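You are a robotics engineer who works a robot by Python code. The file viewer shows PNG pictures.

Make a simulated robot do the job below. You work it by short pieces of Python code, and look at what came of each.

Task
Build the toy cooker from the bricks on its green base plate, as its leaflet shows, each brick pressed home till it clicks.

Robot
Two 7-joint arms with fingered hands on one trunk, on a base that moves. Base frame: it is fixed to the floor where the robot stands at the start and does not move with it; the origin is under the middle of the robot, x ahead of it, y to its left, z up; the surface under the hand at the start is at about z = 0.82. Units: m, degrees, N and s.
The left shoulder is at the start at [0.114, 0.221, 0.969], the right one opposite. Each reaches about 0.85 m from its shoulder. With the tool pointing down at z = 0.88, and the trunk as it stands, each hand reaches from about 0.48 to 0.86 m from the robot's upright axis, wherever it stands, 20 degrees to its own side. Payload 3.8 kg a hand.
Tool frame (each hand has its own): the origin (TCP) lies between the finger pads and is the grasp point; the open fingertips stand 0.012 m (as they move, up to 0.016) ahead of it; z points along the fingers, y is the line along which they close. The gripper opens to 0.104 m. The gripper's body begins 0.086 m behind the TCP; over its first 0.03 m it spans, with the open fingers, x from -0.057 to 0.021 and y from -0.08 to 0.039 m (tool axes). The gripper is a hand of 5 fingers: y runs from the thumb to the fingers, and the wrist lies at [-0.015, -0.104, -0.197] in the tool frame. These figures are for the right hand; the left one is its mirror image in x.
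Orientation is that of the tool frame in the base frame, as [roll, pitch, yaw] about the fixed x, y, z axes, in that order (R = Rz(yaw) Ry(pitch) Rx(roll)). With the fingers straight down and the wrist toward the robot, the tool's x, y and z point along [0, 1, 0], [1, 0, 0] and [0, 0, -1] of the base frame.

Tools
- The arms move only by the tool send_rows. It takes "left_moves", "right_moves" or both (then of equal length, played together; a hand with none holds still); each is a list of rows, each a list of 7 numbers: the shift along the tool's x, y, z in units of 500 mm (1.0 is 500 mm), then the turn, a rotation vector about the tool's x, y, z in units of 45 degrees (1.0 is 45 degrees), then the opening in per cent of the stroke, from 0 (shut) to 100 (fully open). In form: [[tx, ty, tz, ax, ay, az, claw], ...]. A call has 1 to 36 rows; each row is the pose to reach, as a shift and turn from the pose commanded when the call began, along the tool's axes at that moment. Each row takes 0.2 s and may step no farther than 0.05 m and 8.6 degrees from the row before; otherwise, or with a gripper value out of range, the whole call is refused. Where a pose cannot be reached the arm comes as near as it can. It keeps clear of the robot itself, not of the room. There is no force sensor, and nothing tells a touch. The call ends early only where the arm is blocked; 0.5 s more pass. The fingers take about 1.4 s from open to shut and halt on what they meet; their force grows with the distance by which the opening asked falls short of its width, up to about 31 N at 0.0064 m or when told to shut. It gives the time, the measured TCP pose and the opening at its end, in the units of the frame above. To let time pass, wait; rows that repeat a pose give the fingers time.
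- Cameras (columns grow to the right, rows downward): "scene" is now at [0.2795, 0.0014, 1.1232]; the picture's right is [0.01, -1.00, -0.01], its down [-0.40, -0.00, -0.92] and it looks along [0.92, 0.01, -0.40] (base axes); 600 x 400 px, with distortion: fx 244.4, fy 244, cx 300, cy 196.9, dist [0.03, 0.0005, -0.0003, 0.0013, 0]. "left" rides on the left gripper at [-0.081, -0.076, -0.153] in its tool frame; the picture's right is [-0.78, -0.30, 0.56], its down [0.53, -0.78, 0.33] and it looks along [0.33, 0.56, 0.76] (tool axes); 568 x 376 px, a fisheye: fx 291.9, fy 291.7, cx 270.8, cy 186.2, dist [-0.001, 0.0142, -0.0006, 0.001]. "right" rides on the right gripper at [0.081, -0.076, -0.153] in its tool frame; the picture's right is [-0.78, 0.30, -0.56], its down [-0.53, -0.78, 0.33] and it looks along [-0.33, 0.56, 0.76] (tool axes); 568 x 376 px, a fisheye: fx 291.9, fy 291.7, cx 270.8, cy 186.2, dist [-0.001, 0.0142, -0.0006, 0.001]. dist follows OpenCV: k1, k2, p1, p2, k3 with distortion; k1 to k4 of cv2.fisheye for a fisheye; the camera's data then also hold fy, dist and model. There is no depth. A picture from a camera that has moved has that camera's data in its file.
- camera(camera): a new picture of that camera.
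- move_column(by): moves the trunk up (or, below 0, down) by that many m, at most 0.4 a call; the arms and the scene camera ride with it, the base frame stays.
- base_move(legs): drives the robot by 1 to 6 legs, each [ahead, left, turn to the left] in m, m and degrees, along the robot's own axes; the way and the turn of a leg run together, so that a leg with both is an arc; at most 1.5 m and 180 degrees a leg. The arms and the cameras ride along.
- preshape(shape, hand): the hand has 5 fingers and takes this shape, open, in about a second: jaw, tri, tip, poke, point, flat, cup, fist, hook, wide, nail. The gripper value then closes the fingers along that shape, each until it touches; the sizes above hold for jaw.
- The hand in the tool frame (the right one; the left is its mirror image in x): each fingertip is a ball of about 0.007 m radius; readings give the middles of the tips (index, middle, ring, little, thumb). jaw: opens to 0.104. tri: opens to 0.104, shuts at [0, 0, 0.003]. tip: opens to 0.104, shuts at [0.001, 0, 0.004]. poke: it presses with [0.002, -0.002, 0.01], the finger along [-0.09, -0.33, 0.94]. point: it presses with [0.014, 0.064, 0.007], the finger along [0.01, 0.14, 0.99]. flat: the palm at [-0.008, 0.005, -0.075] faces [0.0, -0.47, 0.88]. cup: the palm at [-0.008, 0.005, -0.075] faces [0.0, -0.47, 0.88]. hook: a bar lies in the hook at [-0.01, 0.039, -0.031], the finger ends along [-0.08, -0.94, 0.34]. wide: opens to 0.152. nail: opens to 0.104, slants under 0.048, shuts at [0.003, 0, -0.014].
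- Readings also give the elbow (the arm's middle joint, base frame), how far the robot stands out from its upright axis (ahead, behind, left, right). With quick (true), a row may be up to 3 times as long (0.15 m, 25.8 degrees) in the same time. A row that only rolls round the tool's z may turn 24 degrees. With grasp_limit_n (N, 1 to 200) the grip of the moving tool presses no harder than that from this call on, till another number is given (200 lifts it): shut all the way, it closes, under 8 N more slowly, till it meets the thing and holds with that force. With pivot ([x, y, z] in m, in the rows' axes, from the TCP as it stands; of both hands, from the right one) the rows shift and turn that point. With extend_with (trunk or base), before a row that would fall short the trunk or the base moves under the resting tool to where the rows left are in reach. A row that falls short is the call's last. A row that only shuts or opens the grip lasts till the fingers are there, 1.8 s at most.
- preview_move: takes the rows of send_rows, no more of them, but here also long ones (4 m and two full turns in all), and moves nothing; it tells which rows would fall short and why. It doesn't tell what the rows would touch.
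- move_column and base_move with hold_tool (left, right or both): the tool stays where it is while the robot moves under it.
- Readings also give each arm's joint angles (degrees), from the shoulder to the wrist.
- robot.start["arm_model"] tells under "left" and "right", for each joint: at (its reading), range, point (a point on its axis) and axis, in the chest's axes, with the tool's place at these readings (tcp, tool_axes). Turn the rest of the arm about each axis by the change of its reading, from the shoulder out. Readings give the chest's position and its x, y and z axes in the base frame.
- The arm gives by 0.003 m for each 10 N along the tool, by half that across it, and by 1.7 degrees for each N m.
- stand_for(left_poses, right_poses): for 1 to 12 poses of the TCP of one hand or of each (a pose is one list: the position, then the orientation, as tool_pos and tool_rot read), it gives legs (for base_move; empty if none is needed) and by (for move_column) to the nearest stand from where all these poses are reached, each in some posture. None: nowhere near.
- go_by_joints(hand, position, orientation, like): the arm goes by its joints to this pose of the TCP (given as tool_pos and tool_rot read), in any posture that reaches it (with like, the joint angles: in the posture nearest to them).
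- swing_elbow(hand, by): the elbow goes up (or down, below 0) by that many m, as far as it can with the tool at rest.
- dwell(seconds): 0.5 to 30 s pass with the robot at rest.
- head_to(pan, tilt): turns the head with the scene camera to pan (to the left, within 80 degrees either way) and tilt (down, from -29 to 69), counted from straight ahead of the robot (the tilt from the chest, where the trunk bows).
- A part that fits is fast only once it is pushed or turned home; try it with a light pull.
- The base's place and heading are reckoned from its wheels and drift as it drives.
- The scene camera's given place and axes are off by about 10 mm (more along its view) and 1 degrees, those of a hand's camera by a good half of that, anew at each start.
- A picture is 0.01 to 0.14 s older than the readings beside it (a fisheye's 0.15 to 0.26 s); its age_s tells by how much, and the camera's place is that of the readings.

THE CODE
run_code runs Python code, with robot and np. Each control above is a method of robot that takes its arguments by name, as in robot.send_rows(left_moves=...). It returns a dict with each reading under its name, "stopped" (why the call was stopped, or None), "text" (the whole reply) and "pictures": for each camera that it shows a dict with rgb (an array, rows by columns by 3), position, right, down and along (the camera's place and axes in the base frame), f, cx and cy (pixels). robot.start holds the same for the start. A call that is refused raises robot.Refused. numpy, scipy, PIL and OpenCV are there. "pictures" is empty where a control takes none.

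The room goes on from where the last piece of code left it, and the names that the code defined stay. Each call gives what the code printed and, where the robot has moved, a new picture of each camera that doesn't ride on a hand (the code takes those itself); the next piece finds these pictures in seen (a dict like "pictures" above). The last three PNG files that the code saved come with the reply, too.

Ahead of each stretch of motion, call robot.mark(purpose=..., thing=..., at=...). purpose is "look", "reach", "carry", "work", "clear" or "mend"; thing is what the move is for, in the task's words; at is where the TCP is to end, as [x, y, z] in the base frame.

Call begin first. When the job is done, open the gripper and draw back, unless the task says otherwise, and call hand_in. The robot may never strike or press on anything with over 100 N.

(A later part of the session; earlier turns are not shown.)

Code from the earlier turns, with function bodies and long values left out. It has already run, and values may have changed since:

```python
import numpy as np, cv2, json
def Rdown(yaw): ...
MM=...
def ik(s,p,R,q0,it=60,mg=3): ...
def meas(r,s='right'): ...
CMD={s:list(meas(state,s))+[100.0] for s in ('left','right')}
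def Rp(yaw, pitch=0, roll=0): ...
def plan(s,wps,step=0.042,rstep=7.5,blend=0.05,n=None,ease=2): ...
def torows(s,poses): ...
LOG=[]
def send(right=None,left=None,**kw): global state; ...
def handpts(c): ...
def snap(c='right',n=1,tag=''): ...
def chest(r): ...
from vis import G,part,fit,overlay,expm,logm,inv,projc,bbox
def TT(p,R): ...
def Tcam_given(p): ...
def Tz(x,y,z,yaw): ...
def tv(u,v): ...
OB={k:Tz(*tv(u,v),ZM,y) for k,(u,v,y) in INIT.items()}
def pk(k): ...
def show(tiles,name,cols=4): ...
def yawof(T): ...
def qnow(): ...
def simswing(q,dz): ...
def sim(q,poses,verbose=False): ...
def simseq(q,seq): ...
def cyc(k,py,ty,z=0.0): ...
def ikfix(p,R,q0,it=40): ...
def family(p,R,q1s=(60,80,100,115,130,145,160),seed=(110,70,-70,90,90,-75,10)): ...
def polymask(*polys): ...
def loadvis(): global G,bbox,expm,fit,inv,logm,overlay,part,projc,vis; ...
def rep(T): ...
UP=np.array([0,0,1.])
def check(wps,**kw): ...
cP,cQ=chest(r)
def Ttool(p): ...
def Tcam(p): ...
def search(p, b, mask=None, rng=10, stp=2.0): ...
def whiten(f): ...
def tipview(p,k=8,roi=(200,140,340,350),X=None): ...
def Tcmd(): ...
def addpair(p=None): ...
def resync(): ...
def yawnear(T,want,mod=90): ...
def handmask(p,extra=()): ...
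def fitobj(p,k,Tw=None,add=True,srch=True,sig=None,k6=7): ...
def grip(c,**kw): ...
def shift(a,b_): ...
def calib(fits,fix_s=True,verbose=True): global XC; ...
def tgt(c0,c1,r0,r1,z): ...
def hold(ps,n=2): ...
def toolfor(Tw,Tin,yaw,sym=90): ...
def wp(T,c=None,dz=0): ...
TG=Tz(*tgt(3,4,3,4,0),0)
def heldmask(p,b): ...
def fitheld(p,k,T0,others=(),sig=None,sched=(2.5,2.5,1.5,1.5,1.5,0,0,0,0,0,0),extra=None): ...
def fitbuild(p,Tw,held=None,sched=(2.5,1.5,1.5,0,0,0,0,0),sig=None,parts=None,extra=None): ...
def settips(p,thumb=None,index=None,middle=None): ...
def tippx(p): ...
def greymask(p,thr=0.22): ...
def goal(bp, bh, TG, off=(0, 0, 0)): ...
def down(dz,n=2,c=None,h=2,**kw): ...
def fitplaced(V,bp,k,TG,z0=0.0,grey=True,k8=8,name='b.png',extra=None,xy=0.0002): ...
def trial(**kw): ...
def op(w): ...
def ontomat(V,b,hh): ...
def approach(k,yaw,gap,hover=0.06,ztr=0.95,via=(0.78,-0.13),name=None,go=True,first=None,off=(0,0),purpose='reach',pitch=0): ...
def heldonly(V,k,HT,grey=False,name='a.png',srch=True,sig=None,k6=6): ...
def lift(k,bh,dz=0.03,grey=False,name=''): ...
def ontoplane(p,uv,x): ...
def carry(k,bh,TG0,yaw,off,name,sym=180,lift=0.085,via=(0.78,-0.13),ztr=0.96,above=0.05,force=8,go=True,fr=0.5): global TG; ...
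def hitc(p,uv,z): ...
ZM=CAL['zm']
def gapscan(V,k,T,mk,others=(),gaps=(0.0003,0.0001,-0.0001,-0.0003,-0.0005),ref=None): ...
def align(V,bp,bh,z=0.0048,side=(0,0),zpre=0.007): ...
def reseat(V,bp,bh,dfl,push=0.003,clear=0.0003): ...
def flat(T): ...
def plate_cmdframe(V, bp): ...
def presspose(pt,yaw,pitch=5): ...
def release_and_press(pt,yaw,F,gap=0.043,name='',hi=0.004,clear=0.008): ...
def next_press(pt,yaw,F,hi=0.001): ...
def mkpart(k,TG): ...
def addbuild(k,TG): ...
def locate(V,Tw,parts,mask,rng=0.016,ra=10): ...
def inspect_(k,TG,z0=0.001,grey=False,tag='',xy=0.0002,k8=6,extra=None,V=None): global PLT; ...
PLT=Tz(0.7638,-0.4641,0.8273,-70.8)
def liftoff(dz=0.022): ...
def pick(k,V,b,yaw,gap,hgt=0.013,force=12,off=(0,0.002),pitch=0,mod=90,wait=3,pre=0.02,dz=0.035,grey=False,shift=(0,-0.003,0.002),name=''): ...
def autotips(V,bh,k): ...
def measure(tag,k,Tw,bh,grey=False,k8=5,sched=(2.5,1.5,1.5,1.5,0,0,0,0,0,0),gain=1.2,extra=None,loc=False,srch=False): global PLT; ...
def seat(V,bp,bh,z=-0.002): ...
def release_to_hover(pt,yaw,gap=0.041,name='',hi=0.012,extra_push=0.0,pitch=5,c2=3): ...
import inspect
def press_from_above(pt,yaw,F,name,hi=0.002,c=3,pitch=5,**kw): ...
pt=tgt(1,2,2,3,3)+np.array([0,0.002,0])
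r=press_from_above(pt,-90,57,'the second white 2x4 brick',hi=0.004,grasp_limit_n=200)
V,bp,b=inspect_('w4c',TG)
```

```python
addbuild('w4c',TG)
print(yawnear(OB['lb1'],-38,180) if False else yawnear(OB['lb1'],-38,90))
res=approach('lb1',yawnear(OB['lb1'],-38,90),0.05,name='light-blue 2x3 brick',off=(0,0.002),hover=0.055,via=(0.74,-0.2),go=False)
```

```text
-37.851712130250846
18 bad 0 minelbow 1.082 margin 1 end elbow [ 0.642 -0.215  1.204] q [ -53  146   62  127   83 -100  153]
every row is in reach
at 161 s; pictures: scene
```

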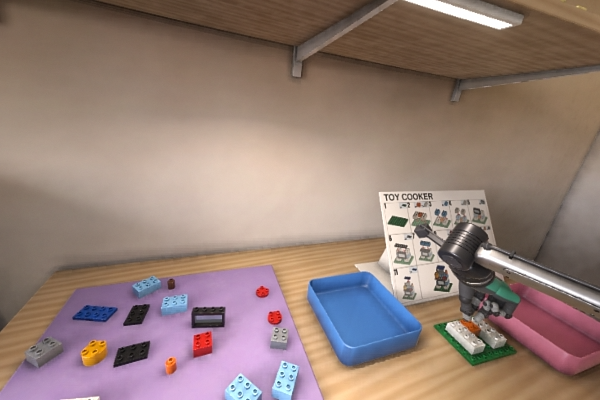

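```python
for k,y in (('lb1',-38),('lb1',142),('lb2',71),('lb2',-109),('lb3',17),('lb4',50)):
    for via in ((0.74,-0.2),(0.79,-0.16)):
        print(k,y,via);approach(k,yawnear(OB[k],y,90),0.05,off=(0,0.002),hover=0.055,via=via,go=False)
```

```text
lb1 -38 (0.74, -0.2)
18 bad 0 minelbow 1.082 margin 1 end elbow [ 0.642 -0.215  1.204] q [ -53  146   62  127   83 -100  153]
every row is in reach
lb1 -38 (0.79, -0.16)
18 bad 0 minelbow 1.082 margin 1 end elbow [ 0.642 -0.215  1.204] q [ -53  146   62  127   83 -100  153]
every row is in reach
lb1 142 (0.74, -0.2)
35 bad 0 minelbow 1.068 margin 7 end elbow [ 0.626 -0.334  1.125] q [ 111   61 -105  111  128  -70  -74]
right hand would fall short: row 27, 28, 29, 30, 31, 32, 33, 34, 35 (row 27: joint 4 at its end (1 is at the shoulder); short by 0.015 m and 297.0 degrees; another posture of the arm reaches the last pose; with extend_with the robot looks for a place from which the rows are in reach)
lb1 142 (0.79, -0.16)
35 bad 0 minelbow 1.080 margin 7 end elbow [ 0.626 -0.335  1.118] q [ 108   61 -102  111  127  -71  -74]
right hand would fall short: row 27, 28, 29, 30, 31, 32, 33, 34, 35 (row 27: joint 3, 7 at its end (1 is at the shoulder); short by 0.008 m and 152.0 degrees; another posture of the arm reaches the last pose; with extend_with the robot looks for a place from which the rows are in reach)
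lb2 71 (0.74, -0.2)
26 bad 0 minelbow 1.080 margin 2 end elbow [ 0.521 -0.448  1.099] q [ 112   92 -105  138   85  -51    3]
every row is in reach
lb2 71 (0.79, -0.16)
26 bad 0 minelbow 1.082 margin 6 end elbow [ 0.521 -0.448  1.099] q [ 111   92 -104  138   85  -51    3]
every row is in reach
lb2 -109 (0.74, -0.2)
16 bad 6 minelbow 1.082 margin 1 end elbow [ 0.609 -0.241  1.263] q [-34 146  32 109 128 -90 171]
right hand would fall short: row 11, 12, 13, 14, 15, 16 (row 11: joint 2, 7 at its end (1 is at the shoulder); short by 0.022 m and 2.0 degrees; another posture of the arm reaches the last pose; with extend_with the robot looks for a place from which the rows are in reach)
lb2 -109 (0.79, -0.16)
17 bad 6 minelbow 1.082 margin 1 end elbow [ 0.609 -0.241  1.263] q [-34 146  32 109 128 -90 171]
right hand would fall short: row 12, 13, 14, 15, 16, 17 (row 12: joint 2, 7 at its end (1 is at the shoulder); short by 0.021 m and 2.0 degrees; another posture of the arm reaches the last pose; with extend_with the robot looks for a place from which the rows are in reach)
lb3 17 (0.74, -0.2)
22 bad 0 minelbow 1.082 margin 5 end elbow [ 0.658 -0.163  1.116] q [105  26 -98  82  59 -71  74]
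every row is in reach
lb3 17 (0.79, -0.16)
22 bad 0 minelbow 1.082 margin 4 end elbow [ 0.658 -0.163  1.115] q [104  26 -98  82  58 -71  74]
every row is in reach
lb4 50 (0.74, -0.2)
26 bad 0 minelbow 1.082 margin 6 end elbow [ 0.632 -0.07   1.095] q [100   7 -91  39  83 -52  12]
every row is in reach
lb4 50 (0.79, -0.16)
25 bad 0 minelbow 1.082 margin 6 end elbow [ 0.632 -0.07   1.094] q [ 99   7 -90  39  82 -52  12]
every row is in reach
at 161 s; pictures: scene
```

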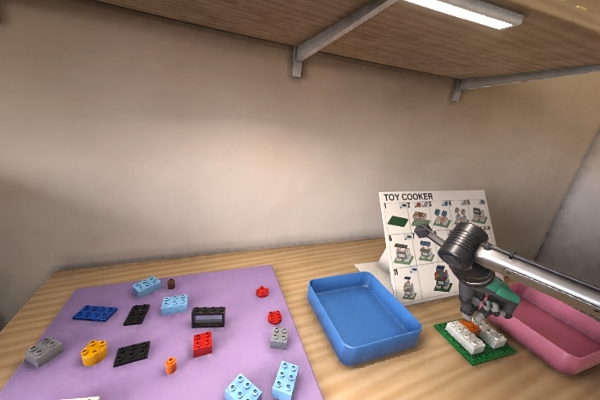

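```python
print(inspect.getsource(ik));print(np.degrees(MM['right']['rg']).round())
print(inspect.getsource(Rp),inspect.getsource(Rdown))
def family(p,R,n=150,seed=0):
    rng=np.random.default_rng(seed);rg=MM['right']['rg'];out=[]
    for i in range(n):
        q=qnow()+rng.normal(size=7)*0.7;q=np.clip(q,rg[:,0]+0.05,rg[:,1]-0.05)
        q,ok,O=ik('right',cQ.T@(p-cP),cQ.T@R,q,mg=1)
        if ok and np.degrees(q[0])>30: out.append((np.round(cP+cQ@O[3],3),np.round(np.degrees(q)).astype(int),np.degrees(np.minimum(q-rg[:,0],rg[:,1]-q)).min()))
    out.sort(key=lambda a:a[0][2]);return out
p=OB['lb1'][:3,3].copy();p[2]=ZM+0.013
o=family(p,Rdown(-38));print(len(o))
for a in o[::max(1,len(o)//10)]:print(a)
```

```text
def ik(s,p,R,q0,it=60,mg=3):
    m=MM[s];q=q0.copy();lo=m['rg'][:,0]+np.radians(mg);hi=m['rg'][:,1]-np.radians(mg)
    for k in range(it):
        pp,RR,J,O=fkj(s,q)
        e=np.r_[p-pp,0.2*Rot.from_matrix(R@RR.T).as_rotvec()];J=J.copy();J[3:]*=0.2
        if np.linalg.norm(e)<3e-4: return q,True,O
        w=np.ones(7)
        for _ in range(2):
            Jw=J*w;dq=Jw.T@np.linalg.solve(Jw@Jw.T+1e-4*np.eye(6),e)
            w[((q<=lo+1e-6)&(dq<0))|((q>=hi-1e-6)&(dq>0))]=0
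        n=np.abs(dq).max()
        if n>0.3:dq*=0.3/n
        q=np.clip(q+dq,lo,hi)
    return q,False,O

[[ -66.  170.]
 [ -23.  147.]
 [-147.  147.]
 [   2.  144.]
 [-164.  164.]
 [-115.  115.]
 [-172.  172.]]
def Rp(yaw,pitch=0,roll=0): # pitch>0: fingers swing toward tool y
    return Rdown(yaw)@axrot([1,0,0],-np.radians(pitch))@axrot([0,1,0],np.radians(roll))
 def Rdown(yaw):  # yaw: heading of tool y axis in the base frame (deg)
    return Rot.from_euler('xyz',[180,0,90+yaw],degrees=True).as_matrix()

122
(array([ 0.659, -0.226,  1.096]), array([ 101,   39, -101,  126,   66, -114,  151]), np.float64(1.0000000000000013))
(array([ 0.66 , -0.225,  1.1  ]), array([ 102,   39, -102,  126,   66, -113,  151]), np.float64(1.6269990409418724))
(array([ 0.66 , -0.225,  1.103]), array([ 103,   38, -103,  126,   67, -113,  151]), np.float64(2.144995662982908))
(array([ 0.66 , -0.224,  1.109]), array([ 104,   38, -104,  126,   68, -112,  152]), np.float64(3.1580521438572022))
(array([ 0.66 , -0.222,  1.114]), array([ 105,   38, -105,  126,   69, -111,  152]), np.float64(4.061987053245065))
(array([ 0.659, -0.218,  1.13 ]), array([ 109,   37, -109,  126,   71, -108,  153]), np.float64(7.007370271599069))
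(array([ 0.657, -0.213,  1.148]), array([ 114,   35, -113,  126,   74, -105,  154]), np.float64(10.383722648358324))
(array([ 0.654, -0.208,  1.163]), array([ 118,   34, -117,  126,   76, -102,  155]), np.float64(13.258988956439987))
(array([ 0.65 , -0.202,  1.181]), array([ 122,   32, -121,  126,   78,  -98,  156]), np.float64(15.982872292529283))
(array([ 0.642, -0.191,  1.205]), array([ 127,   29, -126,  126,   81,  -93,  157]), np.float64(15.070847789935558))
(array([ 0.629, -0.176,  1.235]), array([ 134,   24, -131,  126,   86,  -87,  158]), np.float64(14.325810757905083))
at 161 s; pictures: none, as the robot has not moved
```

```python
p=OB['lb1'][:3,3].copy();p[2]=ZM;yaw=-37.9;R=Rdown(yaw);p0=CMD['right'][0];c=op(0.05)
for vy,via in ((-57,(0.74,-0.2)),(-35,(0.76,-0.2)),(-20,(0.76,-0.15))):
    wps=[(np.r_[p0[:2],0.95],CMD['right'][1],None),(np.r_[via,0.96],Rdown(vy),c),(p+0.1*UP,R,c),(p+0.055*UP,R,c)]
    ps=hold(plan('right',wps,blend=0.07));print(sim(qnow(),ps,True)[1])
o=robot.preview_move(right_moves=torows('right',ps));print(o['text'][:600]);print(o.keys())
print([ (l['time'],l['right_joint angles']) for l in LOG][-45:])
```

```text
True [ 112.  111. -100.  118.   46. -105.  104.] [ 0.4314 -0.4835  1.0823]
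True [ 114.  110.  -97.  118.   47. -109.  101.] [ 0.4343 -0.4829  1.0828]
True [ 115.  108.  -95.  121.   50. -113.  102.] [ 0.447  -0.4797  1.085 ]
True [ 109.  105.  -90.  125.   54. -114.  106.] [ 0.4618 -0.4756  1.0965]
True [  96.  101.  -77.  127.   59. -114.  111.] [ 0.4797 -0.4688  1.1113]
True [  72.   97.  -53.  129.   63. -114.  116.] [ 0.5007 -0.4584  1.1241]
True [  20.   96.   -1.  130.   67. -114.  120.] [ 0.5235 -0.4442  1.1353]
True [  -2.  106.   19.  131.   76. -107.  127.] [ 0.538  -0.4217  1.1857]
True [ -10.  115.   25.  132.   82. -101.  132.] [ 0.5516 -0.3932  1.2212]
True [-16. 123.  31. 133.  86. -98. 137.] [ 0.5648 -0.3616  1.2452]
True [-21. 130.  37. 133.  90. -95. 141.] [ 0.5768 -0.3266  1.263 ]
True [-25. 138.  42. 132.  93. -92. 144.] [ 0.5864 -0.2892  1.2753]
True [-29. 145.  47. 130.  96. -91. 147.] [ 0.5931 -0.2506  1.2826]
True [-42. 146.  59. 128.  91. -98. 150.] [ 0.6232 -0.2253  1.2439]
True [ -51.  146.   63.  127.   85. -101.  152.] [ 0.6391 -0.2161  1.212 ]
True [ -54.  146.   63.  127.   83. -101.  153.] [ 0.6435 -0.2138  1.2008]
True [ -54.  146.   63.  127.   83. -101.  153.] [ 0.6435 -0.2138  1.2008]
True [ -54.  146.   63.  127.   83. -101.  153.] [ 0.6435 -0.2138  1.2008]
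bad 0 minelbow 1.082 margin 1 end elbow [ 0.643 -0.214  1.201] q [ -54  146   63  127   83 -101  153]
True [ 112.  111. -100.  118.   46. -105.  104.] [ 0.4314 -0.4835  1.0823]
True [ 114.  111.  -97.  118.   47. -109.  101.] [ 0.434  -0.483   1.0827]
True [ 115.  109.  -95.  122.   49. -111.   99.] [ 0.443  -0.4808  1.0843]
True [ 116.  106.  -95.  126.   52. -110.   98.] [ 0.4546 -0.4776  1.0867]
True [ 116.  103.  -95.  129.   54. -110.   98.] [ 0.4693 -0.4728  1.0903]
True [ 117.   99.  -95.  131.   56. -108.   98.] [ 0.4869 -0.4658  1.0951]
True [ 117.   95.  -95.  132.   58. -107.   98.] [ 0.5068 -0.456   1.1012]
True [ 117.   90.  -96.  134.   60. -108.  101.] [ 0.5293 -0.4425  1.1085]
True [ 117.   83.  -96.  135.   63. -109.  107.] [ 0.5542 -0.4237  1.1167]
True [ 116.   76.  -96.  136.   66. -112.  116.] [ 0.5808 -0.398   1.1251]
True [ 116.   68.  -97.  135.   69. -114.  125.] [ 0.6061 -0.3655  1.1348]
True [ 121.   58. -103.  134.   74. -113.  134.] [ 0.6256 -0.3267  1.156 ]
True [ 119.   49. -102.  131.   78. -114.  141.] [ 0.6415 -0.284   1.1625]
True [ 117.   41. -102.  128.   80. -114.  148.] [ 0.6514 -0.2407  1.1626]
True [ 114.   38. -103.  127.   78. -112.  150.] [ 0.6549 -0.2276  1.1531]
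True [ 113.   38. -105.  127.   76. -111.  151.] [ 0.6561 -0.2258  1.1473]
True [ 113.   38. -105.  127.   76. -111.  151.] [ 0.6561 -0.2258  1.1473]
True [ 113.   38. -105.  127.   76. -111.  151.] [ 0.6561 -0.2258  1.1473]
bad 0 minelbow 1.082 margin 1 end elbow [ 0.656 -0.226  1.147] q [ 113   38 -105  127   76 -111  151]
True [ 112.  111. -100.  118.   46. -105.  104.] [ 0.4314 -0.4835  1.0823]
True [ 114.  111.  -97.  118.   47. -109.  101.] [ 0.4337 -0.483   1.0827]
True [ 115.  109.  -95.  122.   49. -110.   98.] [ 0.4407 -0.4814  1.0839]
True [ 115.  107.  -95.  126.   51. -110.   97.] [ 0.4493 -0.4791  1.0856]
True [ 116.  105.  -95.  129.   52. -108.   96.] [ 0.4603 -0.4758  1.0881]
True [ 116.  102.  -95.  131.   54. -107.   95.] [ 0.4738 -0.4711  1.0916]
True [ 117.   99.  -95.  133.   56. -105.   94.] [ 0.4893 -0.4647  1.0959]
True [ 117.   95.  -95.  134.   58. -103.   92.] [ 0.5063 -0.4563  1.1011]
True [ 117.   90.  -95.  134.   59. -102.   93.] [ 0.5268 -0.4442  1.1078]
True [ 117.   84.  -96.  135.   61. -102.   97.] [ 0.5506 -0.4267  1.1156]
True [ 116.   77.  -96.  135.   63. -105.  104.] [ 0.5769 -0.4021  1.1242]
True [ 115.   69.  -96.  135.   66. -110.  115.] [ 0.6037 -0.3692  1.1323]
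True [ 114.   59.  -95.  134.   70. -114.  126.] [ 0.6273 -0.3294  1.1383]
True [ 117.   50. -100.  131.   75. -114.  138.] [ 0.6425 -0.2851  1.1558]
True [ 116.   41. -101.  128.   79. -114.  147.] [ 0.6518 -0.2406  1.161 ]
True [ 114.   39. -103.  127.   77. -113.  150.] [ 0.6552 -0.2277  1.1513]
True [ 113.   38. -104.  127.   76. -112.  151.] [ 0.6563 -0.226   1.1456]
True [ 113.   38. -104.  127.   76. -112.  151.] [ 0.6563 -0.226   1.1456]
True [ 113.   38. -104.  127.   76. -112.  151.] [ 0.6563 -0.226   1.1456]
bad 0 minelbow 1.082 margin 1 end elbow [ 0.656 -0.226  1.146] q [ 113   38 -104  127   76 -112  151]
every row is in reach
right fingertips at the last pose, as now bent (base frame): [[0.652, 0.029, 0.883], [0.642, 0.015, 0.883], [0.62, 0.012, 0.943], [0.611, 0.003, 0.949], [0.633, 0.033, 0.884]]
dict_keys(['stopped', 'text', 'every row is in reach', 'right fingertips at the last pose, as now bent (base frame)', 'pictures'])
[(57.2, [81.9, 126.7, -87.8, 104.0, 102.8, -37.5, -8.7]), (59.5, [92.4, 126.6, -96.7, 101.0, 112.7, -36.8, -34.5]), (60.7, [92.4, 126.6, -96.7, 101.0, 112.7, -36.8, -34.5]), (61.4, [92.4, 126.6, -96.7, 101.0, 112.7, -36.8, -34.5]), (62.1, [92.4, 126.6, -96.7, 101.0, 112.7, -36.8, -34.5]), (63.4, [89.7, 125.5, -95.8, 100.3, 111.7, -36.1, -27.3]), (64.3, [89.7, 125.4, -96.1, 100.2, 111.7, -35.7, -27.4]), (65.2, [89.7, 125.1, -96.5, 99.8, 111.7, -35.4, -27.5]), (66.1, [89.6, 124.9, -96.5, 99.6, 111.7, -35.4, -27.5]), (71.4, [89.2, 128.1, -92.2, 102.2, 112.3, -39.2, -26.7]), (72.8, [89.8, 127.6, -94.4, 101.8, 112.6, -37.1, -27.7]), (74.1, [89.9, 127.6, -94.8, 101.9, 112.5, -36.5, -27.8]), (75.4, [90.1, 127.5, -95.1, 101.7, 112.7, -36.3, -28.1]), (77.4, [87.0, 127.0, -86.1, 101.3, 110.2, -46.2, -22.4]), (81.1, [105.0, 43.0, -95.5, 114.2,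 61.9, -108.7, 124.6]), (84.1, [104.7, 41.9, -102.8, 113.4, 59.6, -102.9, 128.3]), (88.4, [124.0, 139.5, -106.8, 117.2, 78.7, -53.9, -22.7]), (92.2, [110.7, 41.5, -103.2, 114.1, 64.9, -104.0, 126.8]), (95.3, [107.5, 40.3, -106.9, 114.0, 61.2, -100.9, 130.5]), (97.0, [110.3, 40.9, -105.2, 114.8, 64.2, -102.7, 128.9]), (100.3, [110.2, 40.9, -105.2, 114.8, 64.2, -102.7, 128.9]), (103.2, [107.5, 40.7, -107.0, 115.9, 59.6, -99.6, 128.2]), (104.7, [107.9, 40.7, -106.5, 116.1, 60.1, -100.1, 127.8]), (106.2, [107.8, 40.7, -106.6, 116.0, 60.2, -100.0, 127.8]), (109.8, [113.1, 66.3, -107.1, 120.6, 77.8, -47.5, 22.1]), (112.7, [112.3, 66.4, -112.3, 120.0, 73.2, -42.1, 23.5]), (114.2, [112.6, 66.6, -111.9, 120.2, 74.1, -43.0, 23.1]), (119.6, [122.4, 121.7, -110.6, 110.3, 39.0, -89.4, 91.2]), (120.9, [122.3, 120.0, -111.8, 108.6, 41.1, -89.4, 91.1]), (122.2, [122.1, 120.0, -112.2, 108.7, 40.8, -89.0, 91.7]), (123.7, [121.9, 120.0, -112.5, 109.2, 40.5, -89.2, 93.4]), (124.8, [121.8, 120.0, -112.8, 109.0, 40.5, -88.6, 93.7]), (129.7, [124.0, 113.6, -116.1, 107.2, 37.7, -91.0, 94.4]), (131.4, [123.9, 113.7, -110.7, 108.2, 39.4, -95.2, 90.7]), (133.9, [121.4, 114.1, -113.8, 107.7, 38.0, -94.9, 99.9]), (135.4, [123.4, 114.4, -108.1, 108.5, 40.2, -100.4, 94.0]), (140.3, [109.2, 49.8, -103.6, 85.5, 92.5, -46.2, 5.5]), (143.3, [106.3, 49.0, -106.0, 84.4, 91.1, -41.2, 5.7]), (144.9, [108.6, 49.7, -103.9, 85.2, 92.2, -45.4, 5.4]), (150.0, [114.0, 116.9, -108.9, 121.6, 42.8, -98.8, 111.9]), (151.3, [113.3, 117.6, -109.8, 120.8, 42.1, -95.6, 111.3]), (152.8, [113.0, 117.5, -110.2, 120.5, 41.8, -94.9, 111.8]), (157.5, [112.0, 111.1, -106.0, 117.0, 44.6, -101.5, 108.6]), (159.5, [111.3, 110.5, -107.6, 116.8, 42.8, -98.9, 110.0]), (161.2, [112.1, 111.1, -101.3, 117.6, 45.8, -103.9, 105.1])]
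at 161 s; pictures: scene
```

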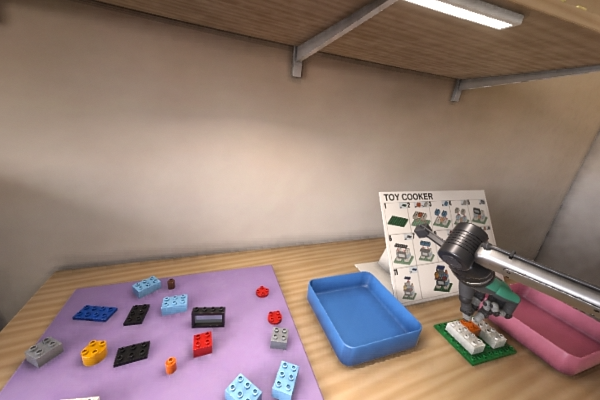

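```python
def approach(k,yaw,gap,hover=0.06,ztr=0.95,via=(0.78,-0.13),name=None,go=True,first=None,off=(0,0),purpose='reach',pitch=0,vyaw=None,fit_=True):
    p=OB[k][:3,3].copy();p[2]=ZM;R=Rp(yaw,pitch);p=p+Rdown(yaw)@np.r_[off,0];y0=yawof(Tcmd())-90
    p0=CMD['right'][0];c=op(gap);wps=[]
    if first is not None: wps+=first
    elif p0[2]<ztr-0.02: wps.append((np.r_[p0[:2],ztr],CMD['right'][1],None))
    wps+=[(np.r_[via,ztr+0.01],Rdown((y0+yaw)/2 if vyaw is None else vyaw),c),(p+(hover+0.045)*UP,R,c),(p+hover*UP,R,c)]
    ps=hold(plan('right',wps,blend=0.07));txt=sim(qnow(),ps)[1];print(len(ps),txt)
    t=robot.preview_move(right_moves=torows('right',ps[:36]))['text'].split('\n')[0];print(t)
    if not go or not t.startswith('every row'): return None
    robot.mark(purpose=purpose,thing=name or k,at=[float(x) for x in p+0.014*UP])
    send(ps);V=snap(n=3,tag=k+' hover');addpair();addpair(V);resync()
    if not fit_: return V,None
    b,t=fitobj(V,k);show([cv2.resize(V['rgb'],None,fx=1.4,fy=1.4),t],'a.png',2)
    return V,b
V,b=approach('lb1',yawnear(OB['lb1'],-38,90),0.05,name='light-blue 2x3 brick',off=(0,0.002),hover=0.055,via=(0.76,-0.17),vyaw=-24)
```

```text
18 bad 0 minelbow 1.082 margin 1 end elbow [ 0.656 -0.228  1.145] q [ 113   39 -104  127   76 -112  151]
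every row is in reach
right t 165.0 pos [0.6424 0.0244 0.8863] err mm [ 0.7 -1.2 -0.3] rot err [-0.16  0.12  0.05] w 0.0501 elbow [0.6459, -0.2208, 1.1888] q [123.3, 35.8, -114.7, 126.9, 80.9, -103.4, 151.9]
lb1 world [638.7  26.5 832.2] [-0.13  0.12 51.7 ] tool [ 0.3 -2.7 53.9] [179.91   0.12   0.62] cost 0.379 step 0.01
at 165 s; pictures: scene, a.png
```

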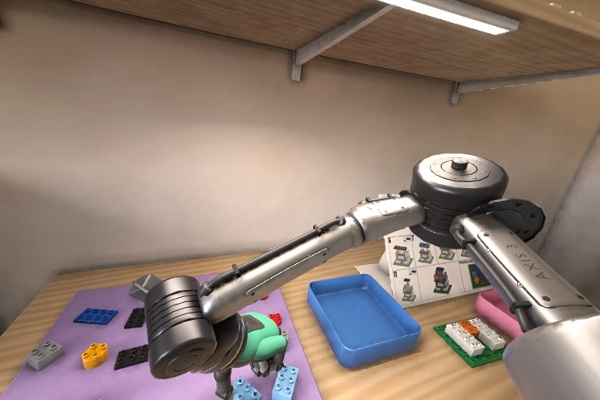

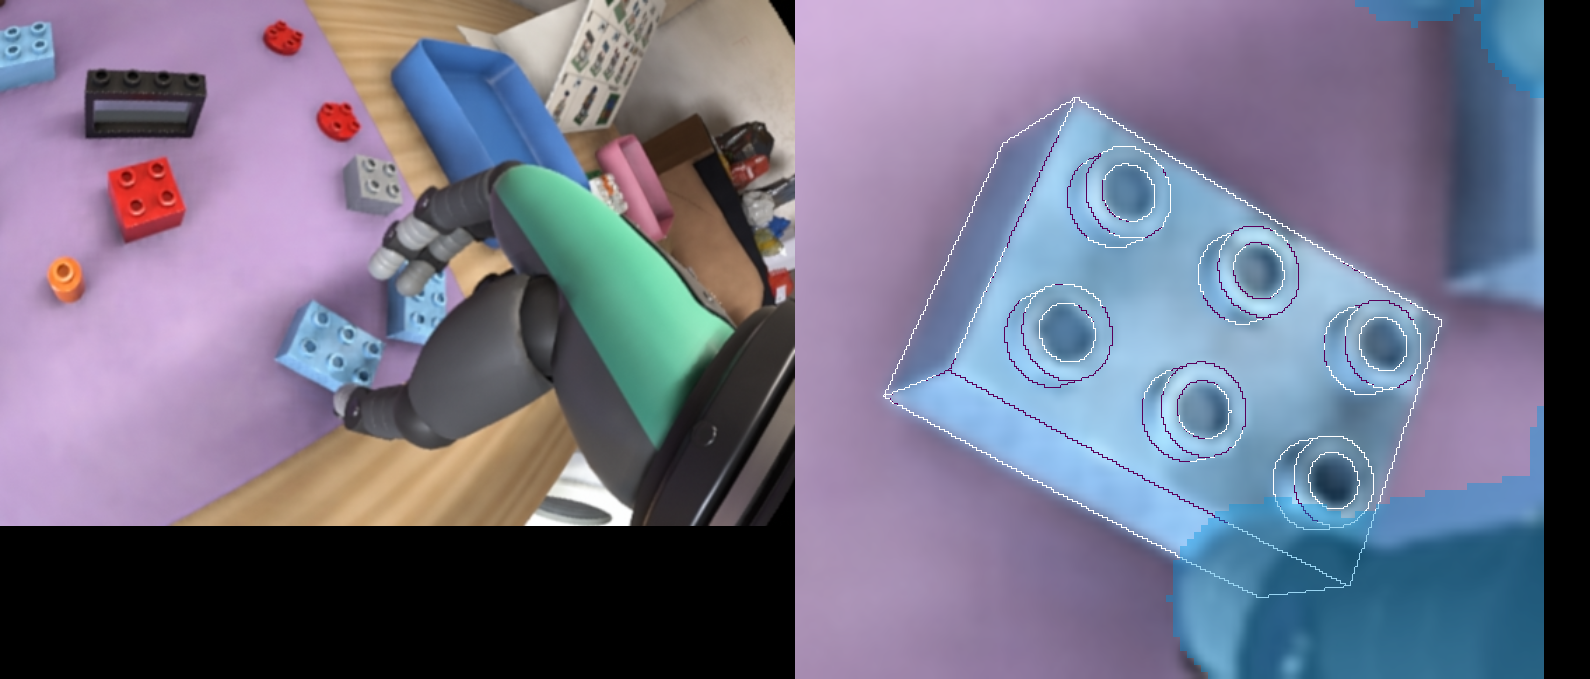

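```python
Vl,bh=pick('lb1',V,b,-38,0.044,hgt=0.013,force=12,off=(0,0.002),grey=False,mod=90,name='light-blue 2x3 brick')
```

```text
grasp at [0.6414 0.0256 0.8446] -38.5
right t 168.0 pos [0.6424 0.0262 0.8473] err mm [1.  0.6 2.7] rot err [-0.14 -0.02  0.16] w 0.0168 elbow [0.6519, -0.205, 1.1754] q [119.7, 33.8, -118.4, 125.8, 76.8, -100.5, 155.1]
[[0.0086, 0.0158, 0.0046], [-0.0075, 0.0166, 0.0038], [-0.0001, -0.0207, 0.0041]]
right t 169.6 pos [0.6415 0.0248 0.8802] err mm [ 0.1 -0.8  0.6] rot err [-0.16  0.12  0.26] w 0.0173 elbow [0.6465, -0.2141, 1.1887] q [123.2, 35.0, -115.7, 126.7, 80.9, -102.6, 153.0]
[[0.0088, 0.0153, 0.0042], [-0.0089, 0.0172, 0.0039], [0.0, -0.0191, 0.0034]]
held lb1 tool [-0.1 -2.3 13.1] [-177.8    -0.55   -2.21] cost 0.495 sd [0.23 0.21 0.35 5.91 6.22 4.08] step [-0.05 -0.09 -0.1  -1.42 -0.03 -0.3 ]
at 170 s; pictures: scene, a.png
```

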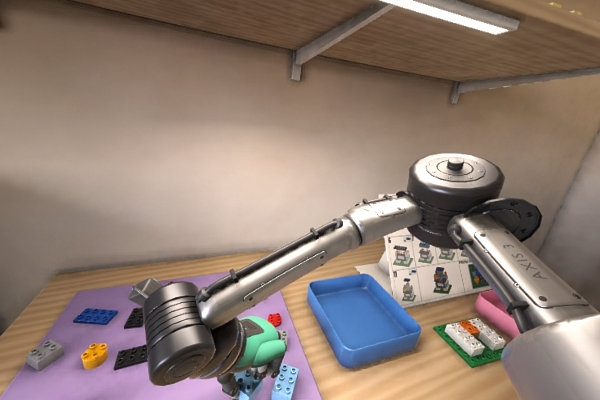

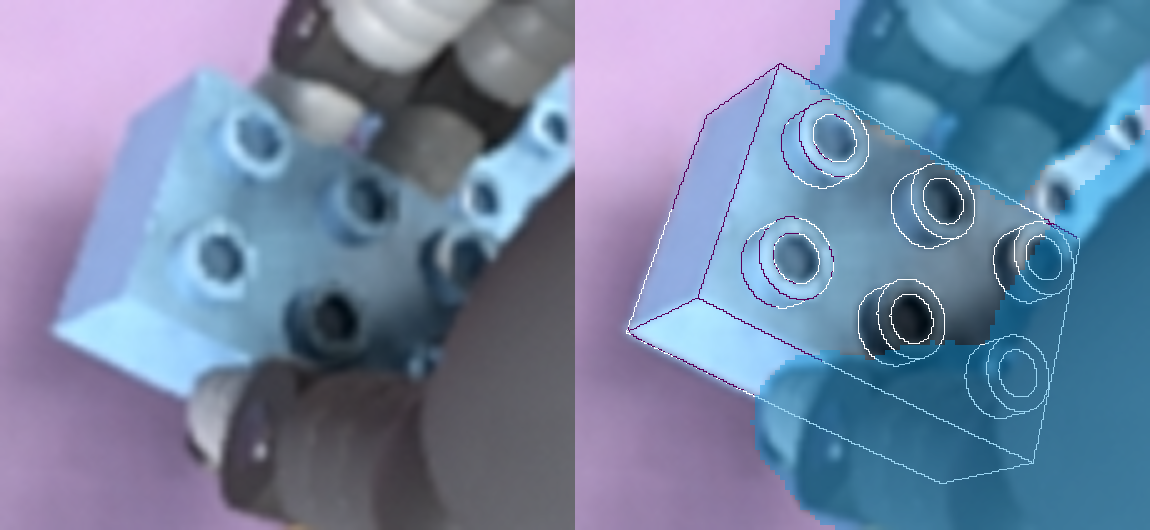

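```python
TG0=Tz(*tgt(5,6,2,4,3),90)
for fr in (0,-0.2,0.2):
    carry('lb1',bh,TG0,yawof(PLT),off=(0,0,0.013),name='light-blue 2x3 brick',sym=180,fr=fr,via=(0.77,-0.18),lift=0.055,ztr=0.96,above=0.05,force=8,go=False)
```

```text
20 bad 0 minelbow 1.022 margin 2 end elbow [ 0.427 -0.474  1.022] q [ 140  117 -121  105   35 -101   91]
every row is in reach
20 bad 0 minelbow 1.022 margin 3 end elbow [ 0.427 -0.474  1.022] q [ 140  117 -121  105   35 -101   91]
every row is in reach
20 bad 0 minelbow 1.039 margin 1 end elbow [ 0.426 -0.478  1.039] q [ 133  115 -117  105   39  -99   93]
every row is in reach
at 170 s; pictures: scene
```

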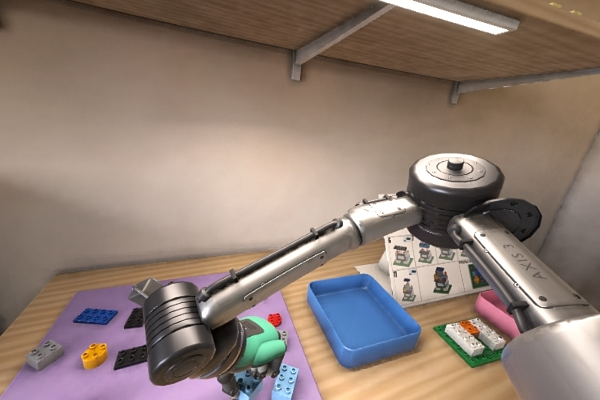

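```python
carry('lb1',bh,TG0,yawof(PLT),off=(0,0,0.013),name='light-blue 2x3 brick',sym=180,fr=0.0,via=(0.77,-0.18),lift=0.055,ztr=0.96,above=0.05,force=8)
V,bp,bh=measure('lb1 over',"lb1",PLT,bh,grey=False,loc=True)
```

```text
20 bad 0 minelbow 1.022 margin 2 end elbow [ 0.427 -0.474  1.022] q [ 140  117 -121  105   35 -101   91]
every row is in reach
right t 173.9 pos [ 0.782  -0.4983  0.8738] err mm [-0.3  0.3  0.9] rot err [-0.09 -0.18  0.1 ] w 0.0167 elbow [0.4222, -0.4803, 1.0321] q [135.3, 115.6, -117.8, 105.3, 37.7, -100.0, 92.2]
build world [ 766.4 -467.6  827. ] [ -0.24  -0.08 -76.24] cost 0.428 sd [0.04 0.05 0.09 1.18 1.68 0.62] step [ 0.   -0.    0.   -0.01 -0.02  0.  ]
held lb1 tool [ 0.8 -1.8 13.4] [-178.32   -0.23   -2.11] cost 0.420 sd [0.22 0.3  0.4  7.52 6.2  3.86] step [ 0.01  0.02  0.02  0.3   0.09 -0.09]
REL (plate axes) [ 0.   0.8 13.3] [ 0.83 -0.45  0.1 ]
at 174 s; pictures: scene, b.png
```

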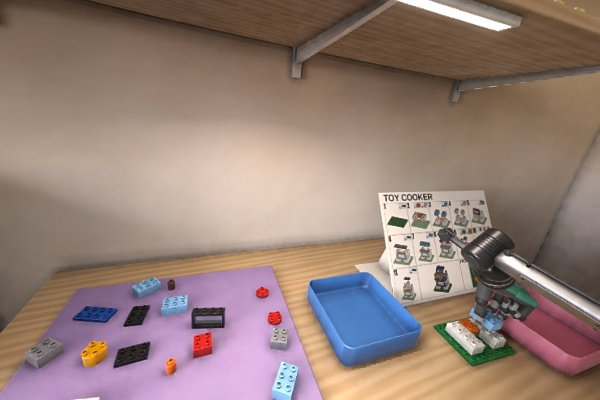

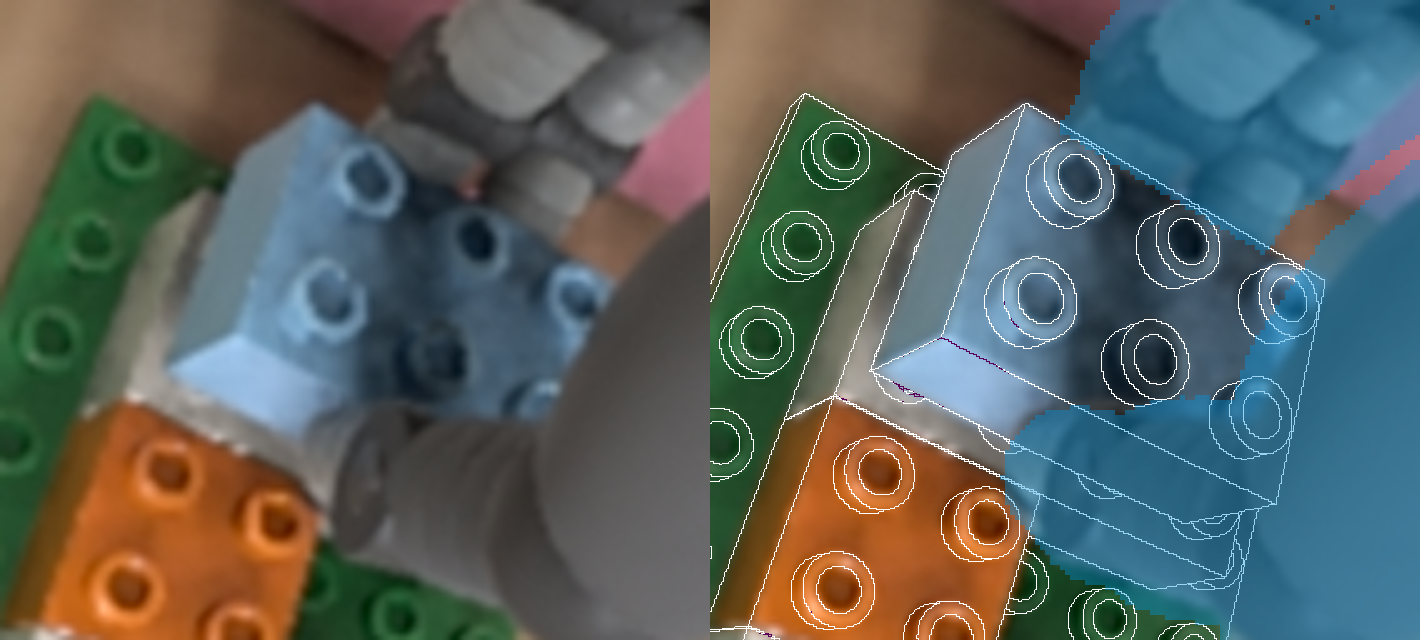

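```python
Tw=align(V,bp,bh,z=0.0052,zpre=0.008)
V,bp,bh=measure('lb1 al',"lb1",Tw,bh)
```

```text
right t 174.9 pos [ 0.7811 -0.4987  0.8654] err mm [-0.6  0.2  0.7] rot err [-0.16  0.06  0.21] w 0.0167 elbow [0.4283, -0.4757, 1.0348] q [134.9, 114.9, -118.9, 104.2, 38.3, -99.5, 92.6]
build world [ 766.9 -467.   828.1] [ -0.29  -0.17 -76.21] cost 0.447 sd [0.04 0.05 0.09 1.14 1.63 0.62] step [-0.    0.    0.    0.02  0.01 -0.01]
held lb1 tool [ 0.6 -1.5 13.7] [-178.81   -0.29   -2.06] cost 0.444 sd [0.3  0.38 0.48 8.51 7.33 4.19] step [-0.01  0.   -0.02  0.6   0.23 -0.05]
REL (plate axes) [ 0.5 -0.9  3.8] [-0.32 -0.38 -0.03]
at 175 s; pictures: scene, b.png
```

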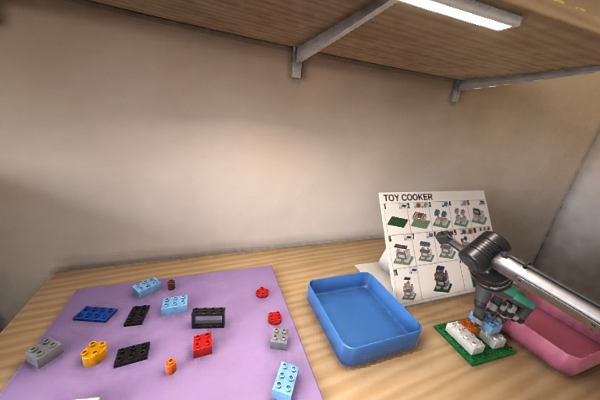

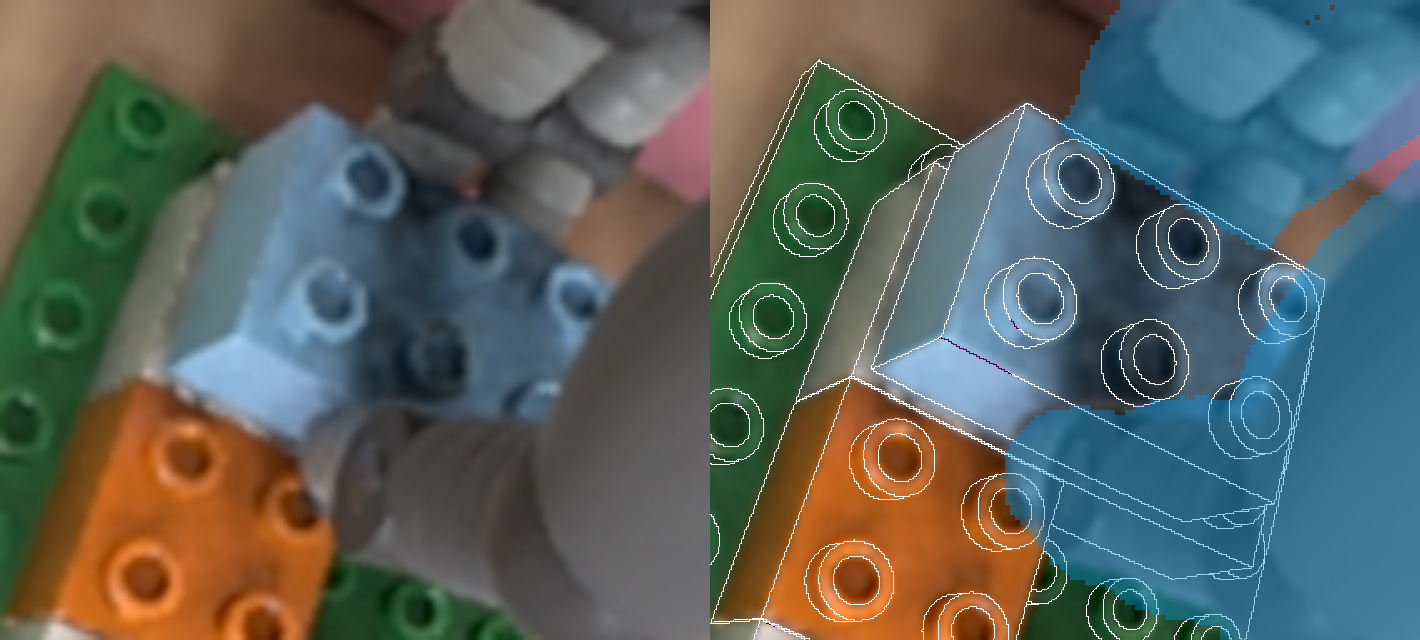

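```python
def relof(bp,bh): return TT(-TG[:3,3],np.eye(3))@inv(bp['T'])@bh['T']@TT([0,0,0],TG[:3,:3].T)
def atz(bp,bh,zt):
    # slide the held brick along its line of sight until it has height zt over its place
    T=bh['T'].copy();c=T[:3,3]+T[:3,2]*0.01;d=c/np.linalg.norm(c);dz=(bp['T'][:3,:3].T@d)[2];T[:3,3]+=d*(zt-relof(bp,bh)[2,3])/dz
    b=dict(bh,T=T);print('REL at z',rep(relof(bp,b)));return b
bh2=atz(bp,bh,0.0046)
robot.mark(purpose='work',thing='press the light-blue 2x3 brick onto its studs',at=[float(x) for x in goal(bp,bh2,TG)[:3,3]])
Tw=seat(V,bp,bh2,z=-0.002)
V,bp,bh=measure('lb1 seat',"lb1",Tw,bh)
```

```text
REL at z [ 0.1 -0.5  4.6] [-0.32 -0.38 -0.03]
right t 176.4 pos [ 0.7828 -0.499   0.8626] err mm [ 0.8 -0.2  4.5] rot err [-0.26  0.05  0.28] w 0.017 elbow [0.4283, -0.4757, 1.0348] q [134.8, 115.0, -119.1, 103.9, 38.6, -98.8, 92.8]
build world [ 766.6 -467.5  827.7] [ -0.4   -0.14 -76.17] cost 0.410 sd [0.04 0.05 0.08 1.09 1.55 0.6 ] step [0.   0.   0.   0.08 0.01 0.03]
held lb1 tool [ 0.4 -1.2 13.3] [-178.72   -0.34   -1.75] cost 0.415 sd [0.29 0.41 0.49 8.96 7.06 4.2 ] step [ 0.01  0.02  0.02  0.07 -0.18  0.06]
REL (plate axes) [ 1.1 -0.6  2.1] [ 0.01 -0.05 -0.27]
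at 176 s; pictures: scene, b.png
```

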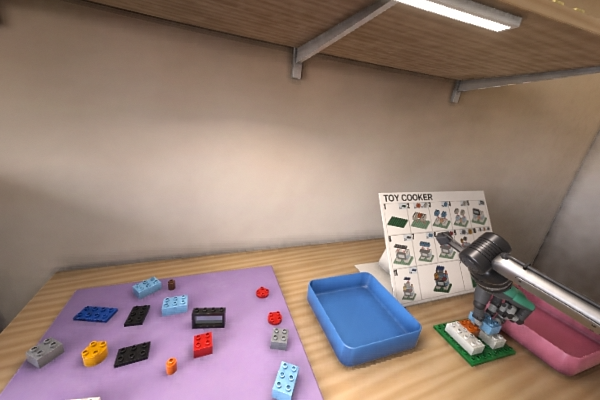

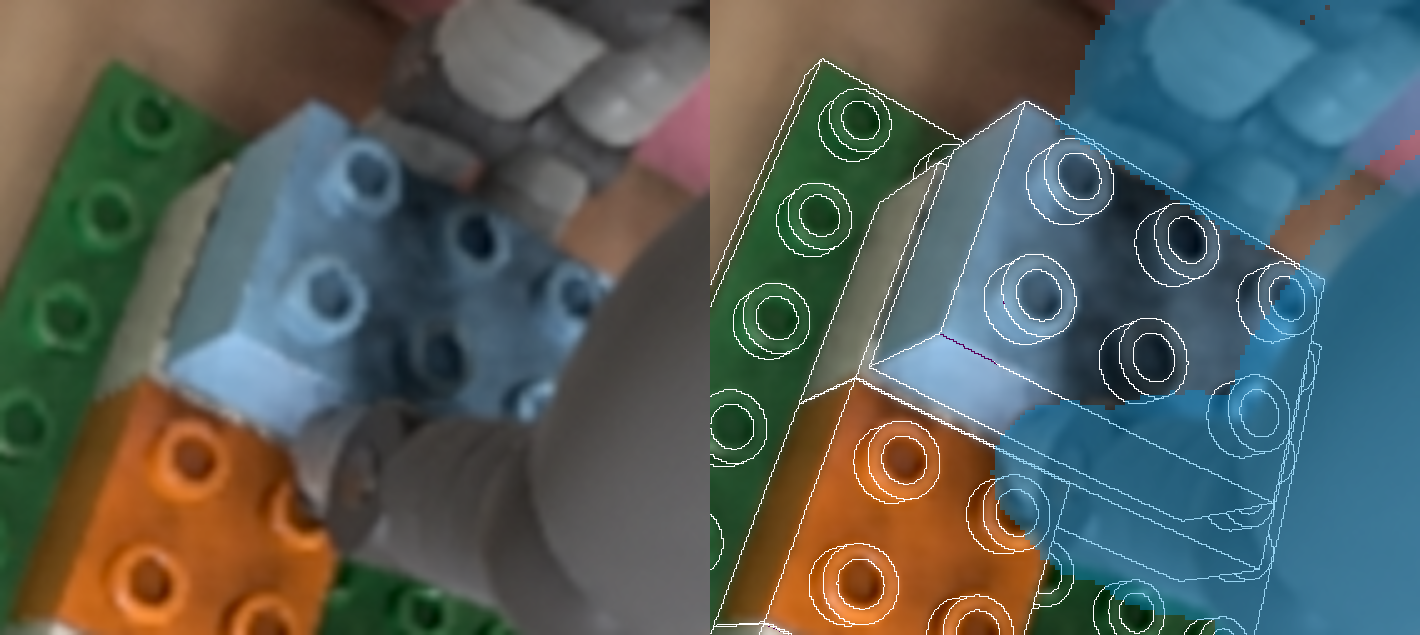

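```python
release_to_hover(tgt(5,6,2,4,6),-90,name='the light-blue 2x3 brick',extra_push=0.003)
V,bp,b=inspect_('lb1',TG,0.002,xy=0.0006)
```

```text
right t 181.1 pos [ 0.7822 -0.4954  0.8902] err mm [0.2 1.2 0.4] rot err [ 0.1   0.02 -0.13] w 0.0105 elbow [0.4261, -0.4779, 1.0348] q [134.2, 115.0, -115.6, 107.2, 36.2, -101.9, 90.4]
build world [ 765.8 -466.7  828.1] [ -0.38  -0.19 -76.22] cost 0.402 sd [0.04 0.06 0.11 1.3  1.6  0.65] step [ 0.   -0.   -0.   -0.03  0.01  0.  ]
PLACED lb1 [-0.3 -0.7  2.1] [ 1.35 -0.18 -0.1 ] cost 0.476 sd [0.25 0.31 0.52 8.51 7.85 3.53]
corner gaps mm [([48.0, -16.0], 1.6), ([16.0, -16.0], 2.4), ([48.0, 32.0], 1.8), ([16.0, 32.0], 2.5)]
at 181 s; pictures: scene, b.png
```

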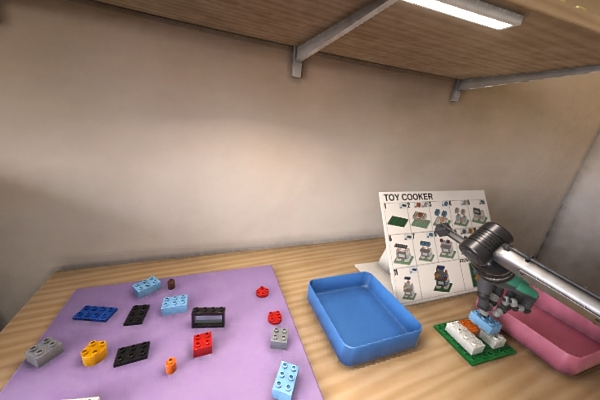

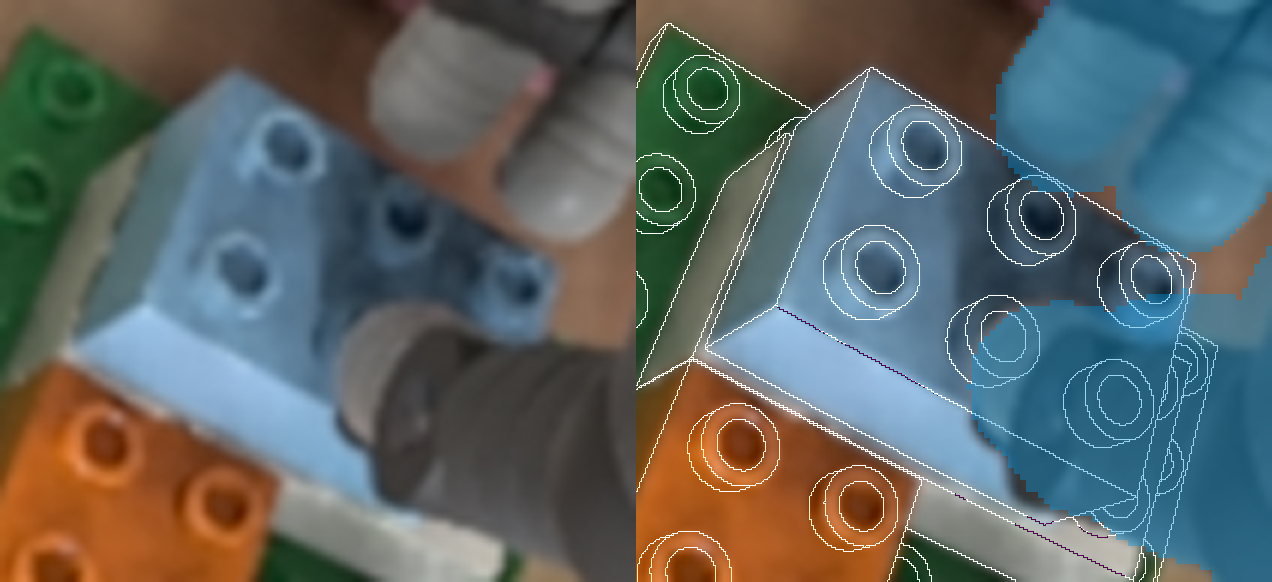

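```python
def finish(k,pt,yaw,F,name,grey=False,dz=0.034,hi=0.002,extra=None):
    r=press_from_above(pt,yaw,F,name,hi=hi,grasp_limit_n=200)
    p=meas(r)[0];pc=presspose(pt,yaw)[0];print('press: tcp over nominal contact mm',np.round((p-pc)*1000,1),r['right_fingertips'][0],r['right_fingertips'][4])
    robot.mark(purpose='clear',thing=name,at=[float(x) for x in p+dz*UP])
    liftoff(dz)
    return inspect_(k,TG,grey=grey,extra=extra)
V,bp,b=finish('lb1',tgt(5,6,2,4,6),-90,52,'the light-blue 2x3 brick')
```

```text
right t 183.1 pos [ 0.7817 -0.4932  0.8786] err mm [ 0.5  2.7 16. ] rot err [-0.25 -1.09 -0.28] w 0.0051 elbow [0.4238, -0.4781, 1.0353] q [133.1, 115.2, -117.3, 107.4, 35.6, -99.5, 93.0]
press: tcp over nominal contact mm [0.5 2.7 0.4] [0.0091, 0.0089, 0.0038] [-0.0006, -0.008, 0.0024]
right t 184.9 pos [ 0.781  -0.4971  0.9116] err mm [-0.2 -1.2 -1. ] rot err [ 0.14 -0.17 -0.18] w 0.0018 elbow [0.4256, -0.4763, 1.0387] q [135.7, 114.9, -114.0, 107.7, 35.9, -104.4, 88.3]
build world [ 767.6 -473.7  827.6] [ -0.15  -0.   -79.58] cost 0.388 sd [0.05 0.07 0.14 1.62 1.73 0.7 ] step [ 0.   -0.   -0.   -0.   -0.12  0.  ]
PLACED lb1 [ 0.   0.1 -0.1] [ 0.83 -0.25 -0.08] cost 0.406 sd [0.14 0.16 0.36 7.21 6.22 3.13]
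corner gaps mm [([48.0, -16.0], -0.5), ([16.0, -16.0], -0.0), ([48.0, 32.0], -0.3), ([16.0, 32.0], 0.2)]
at 185 s; pictures: scene, b.png
```

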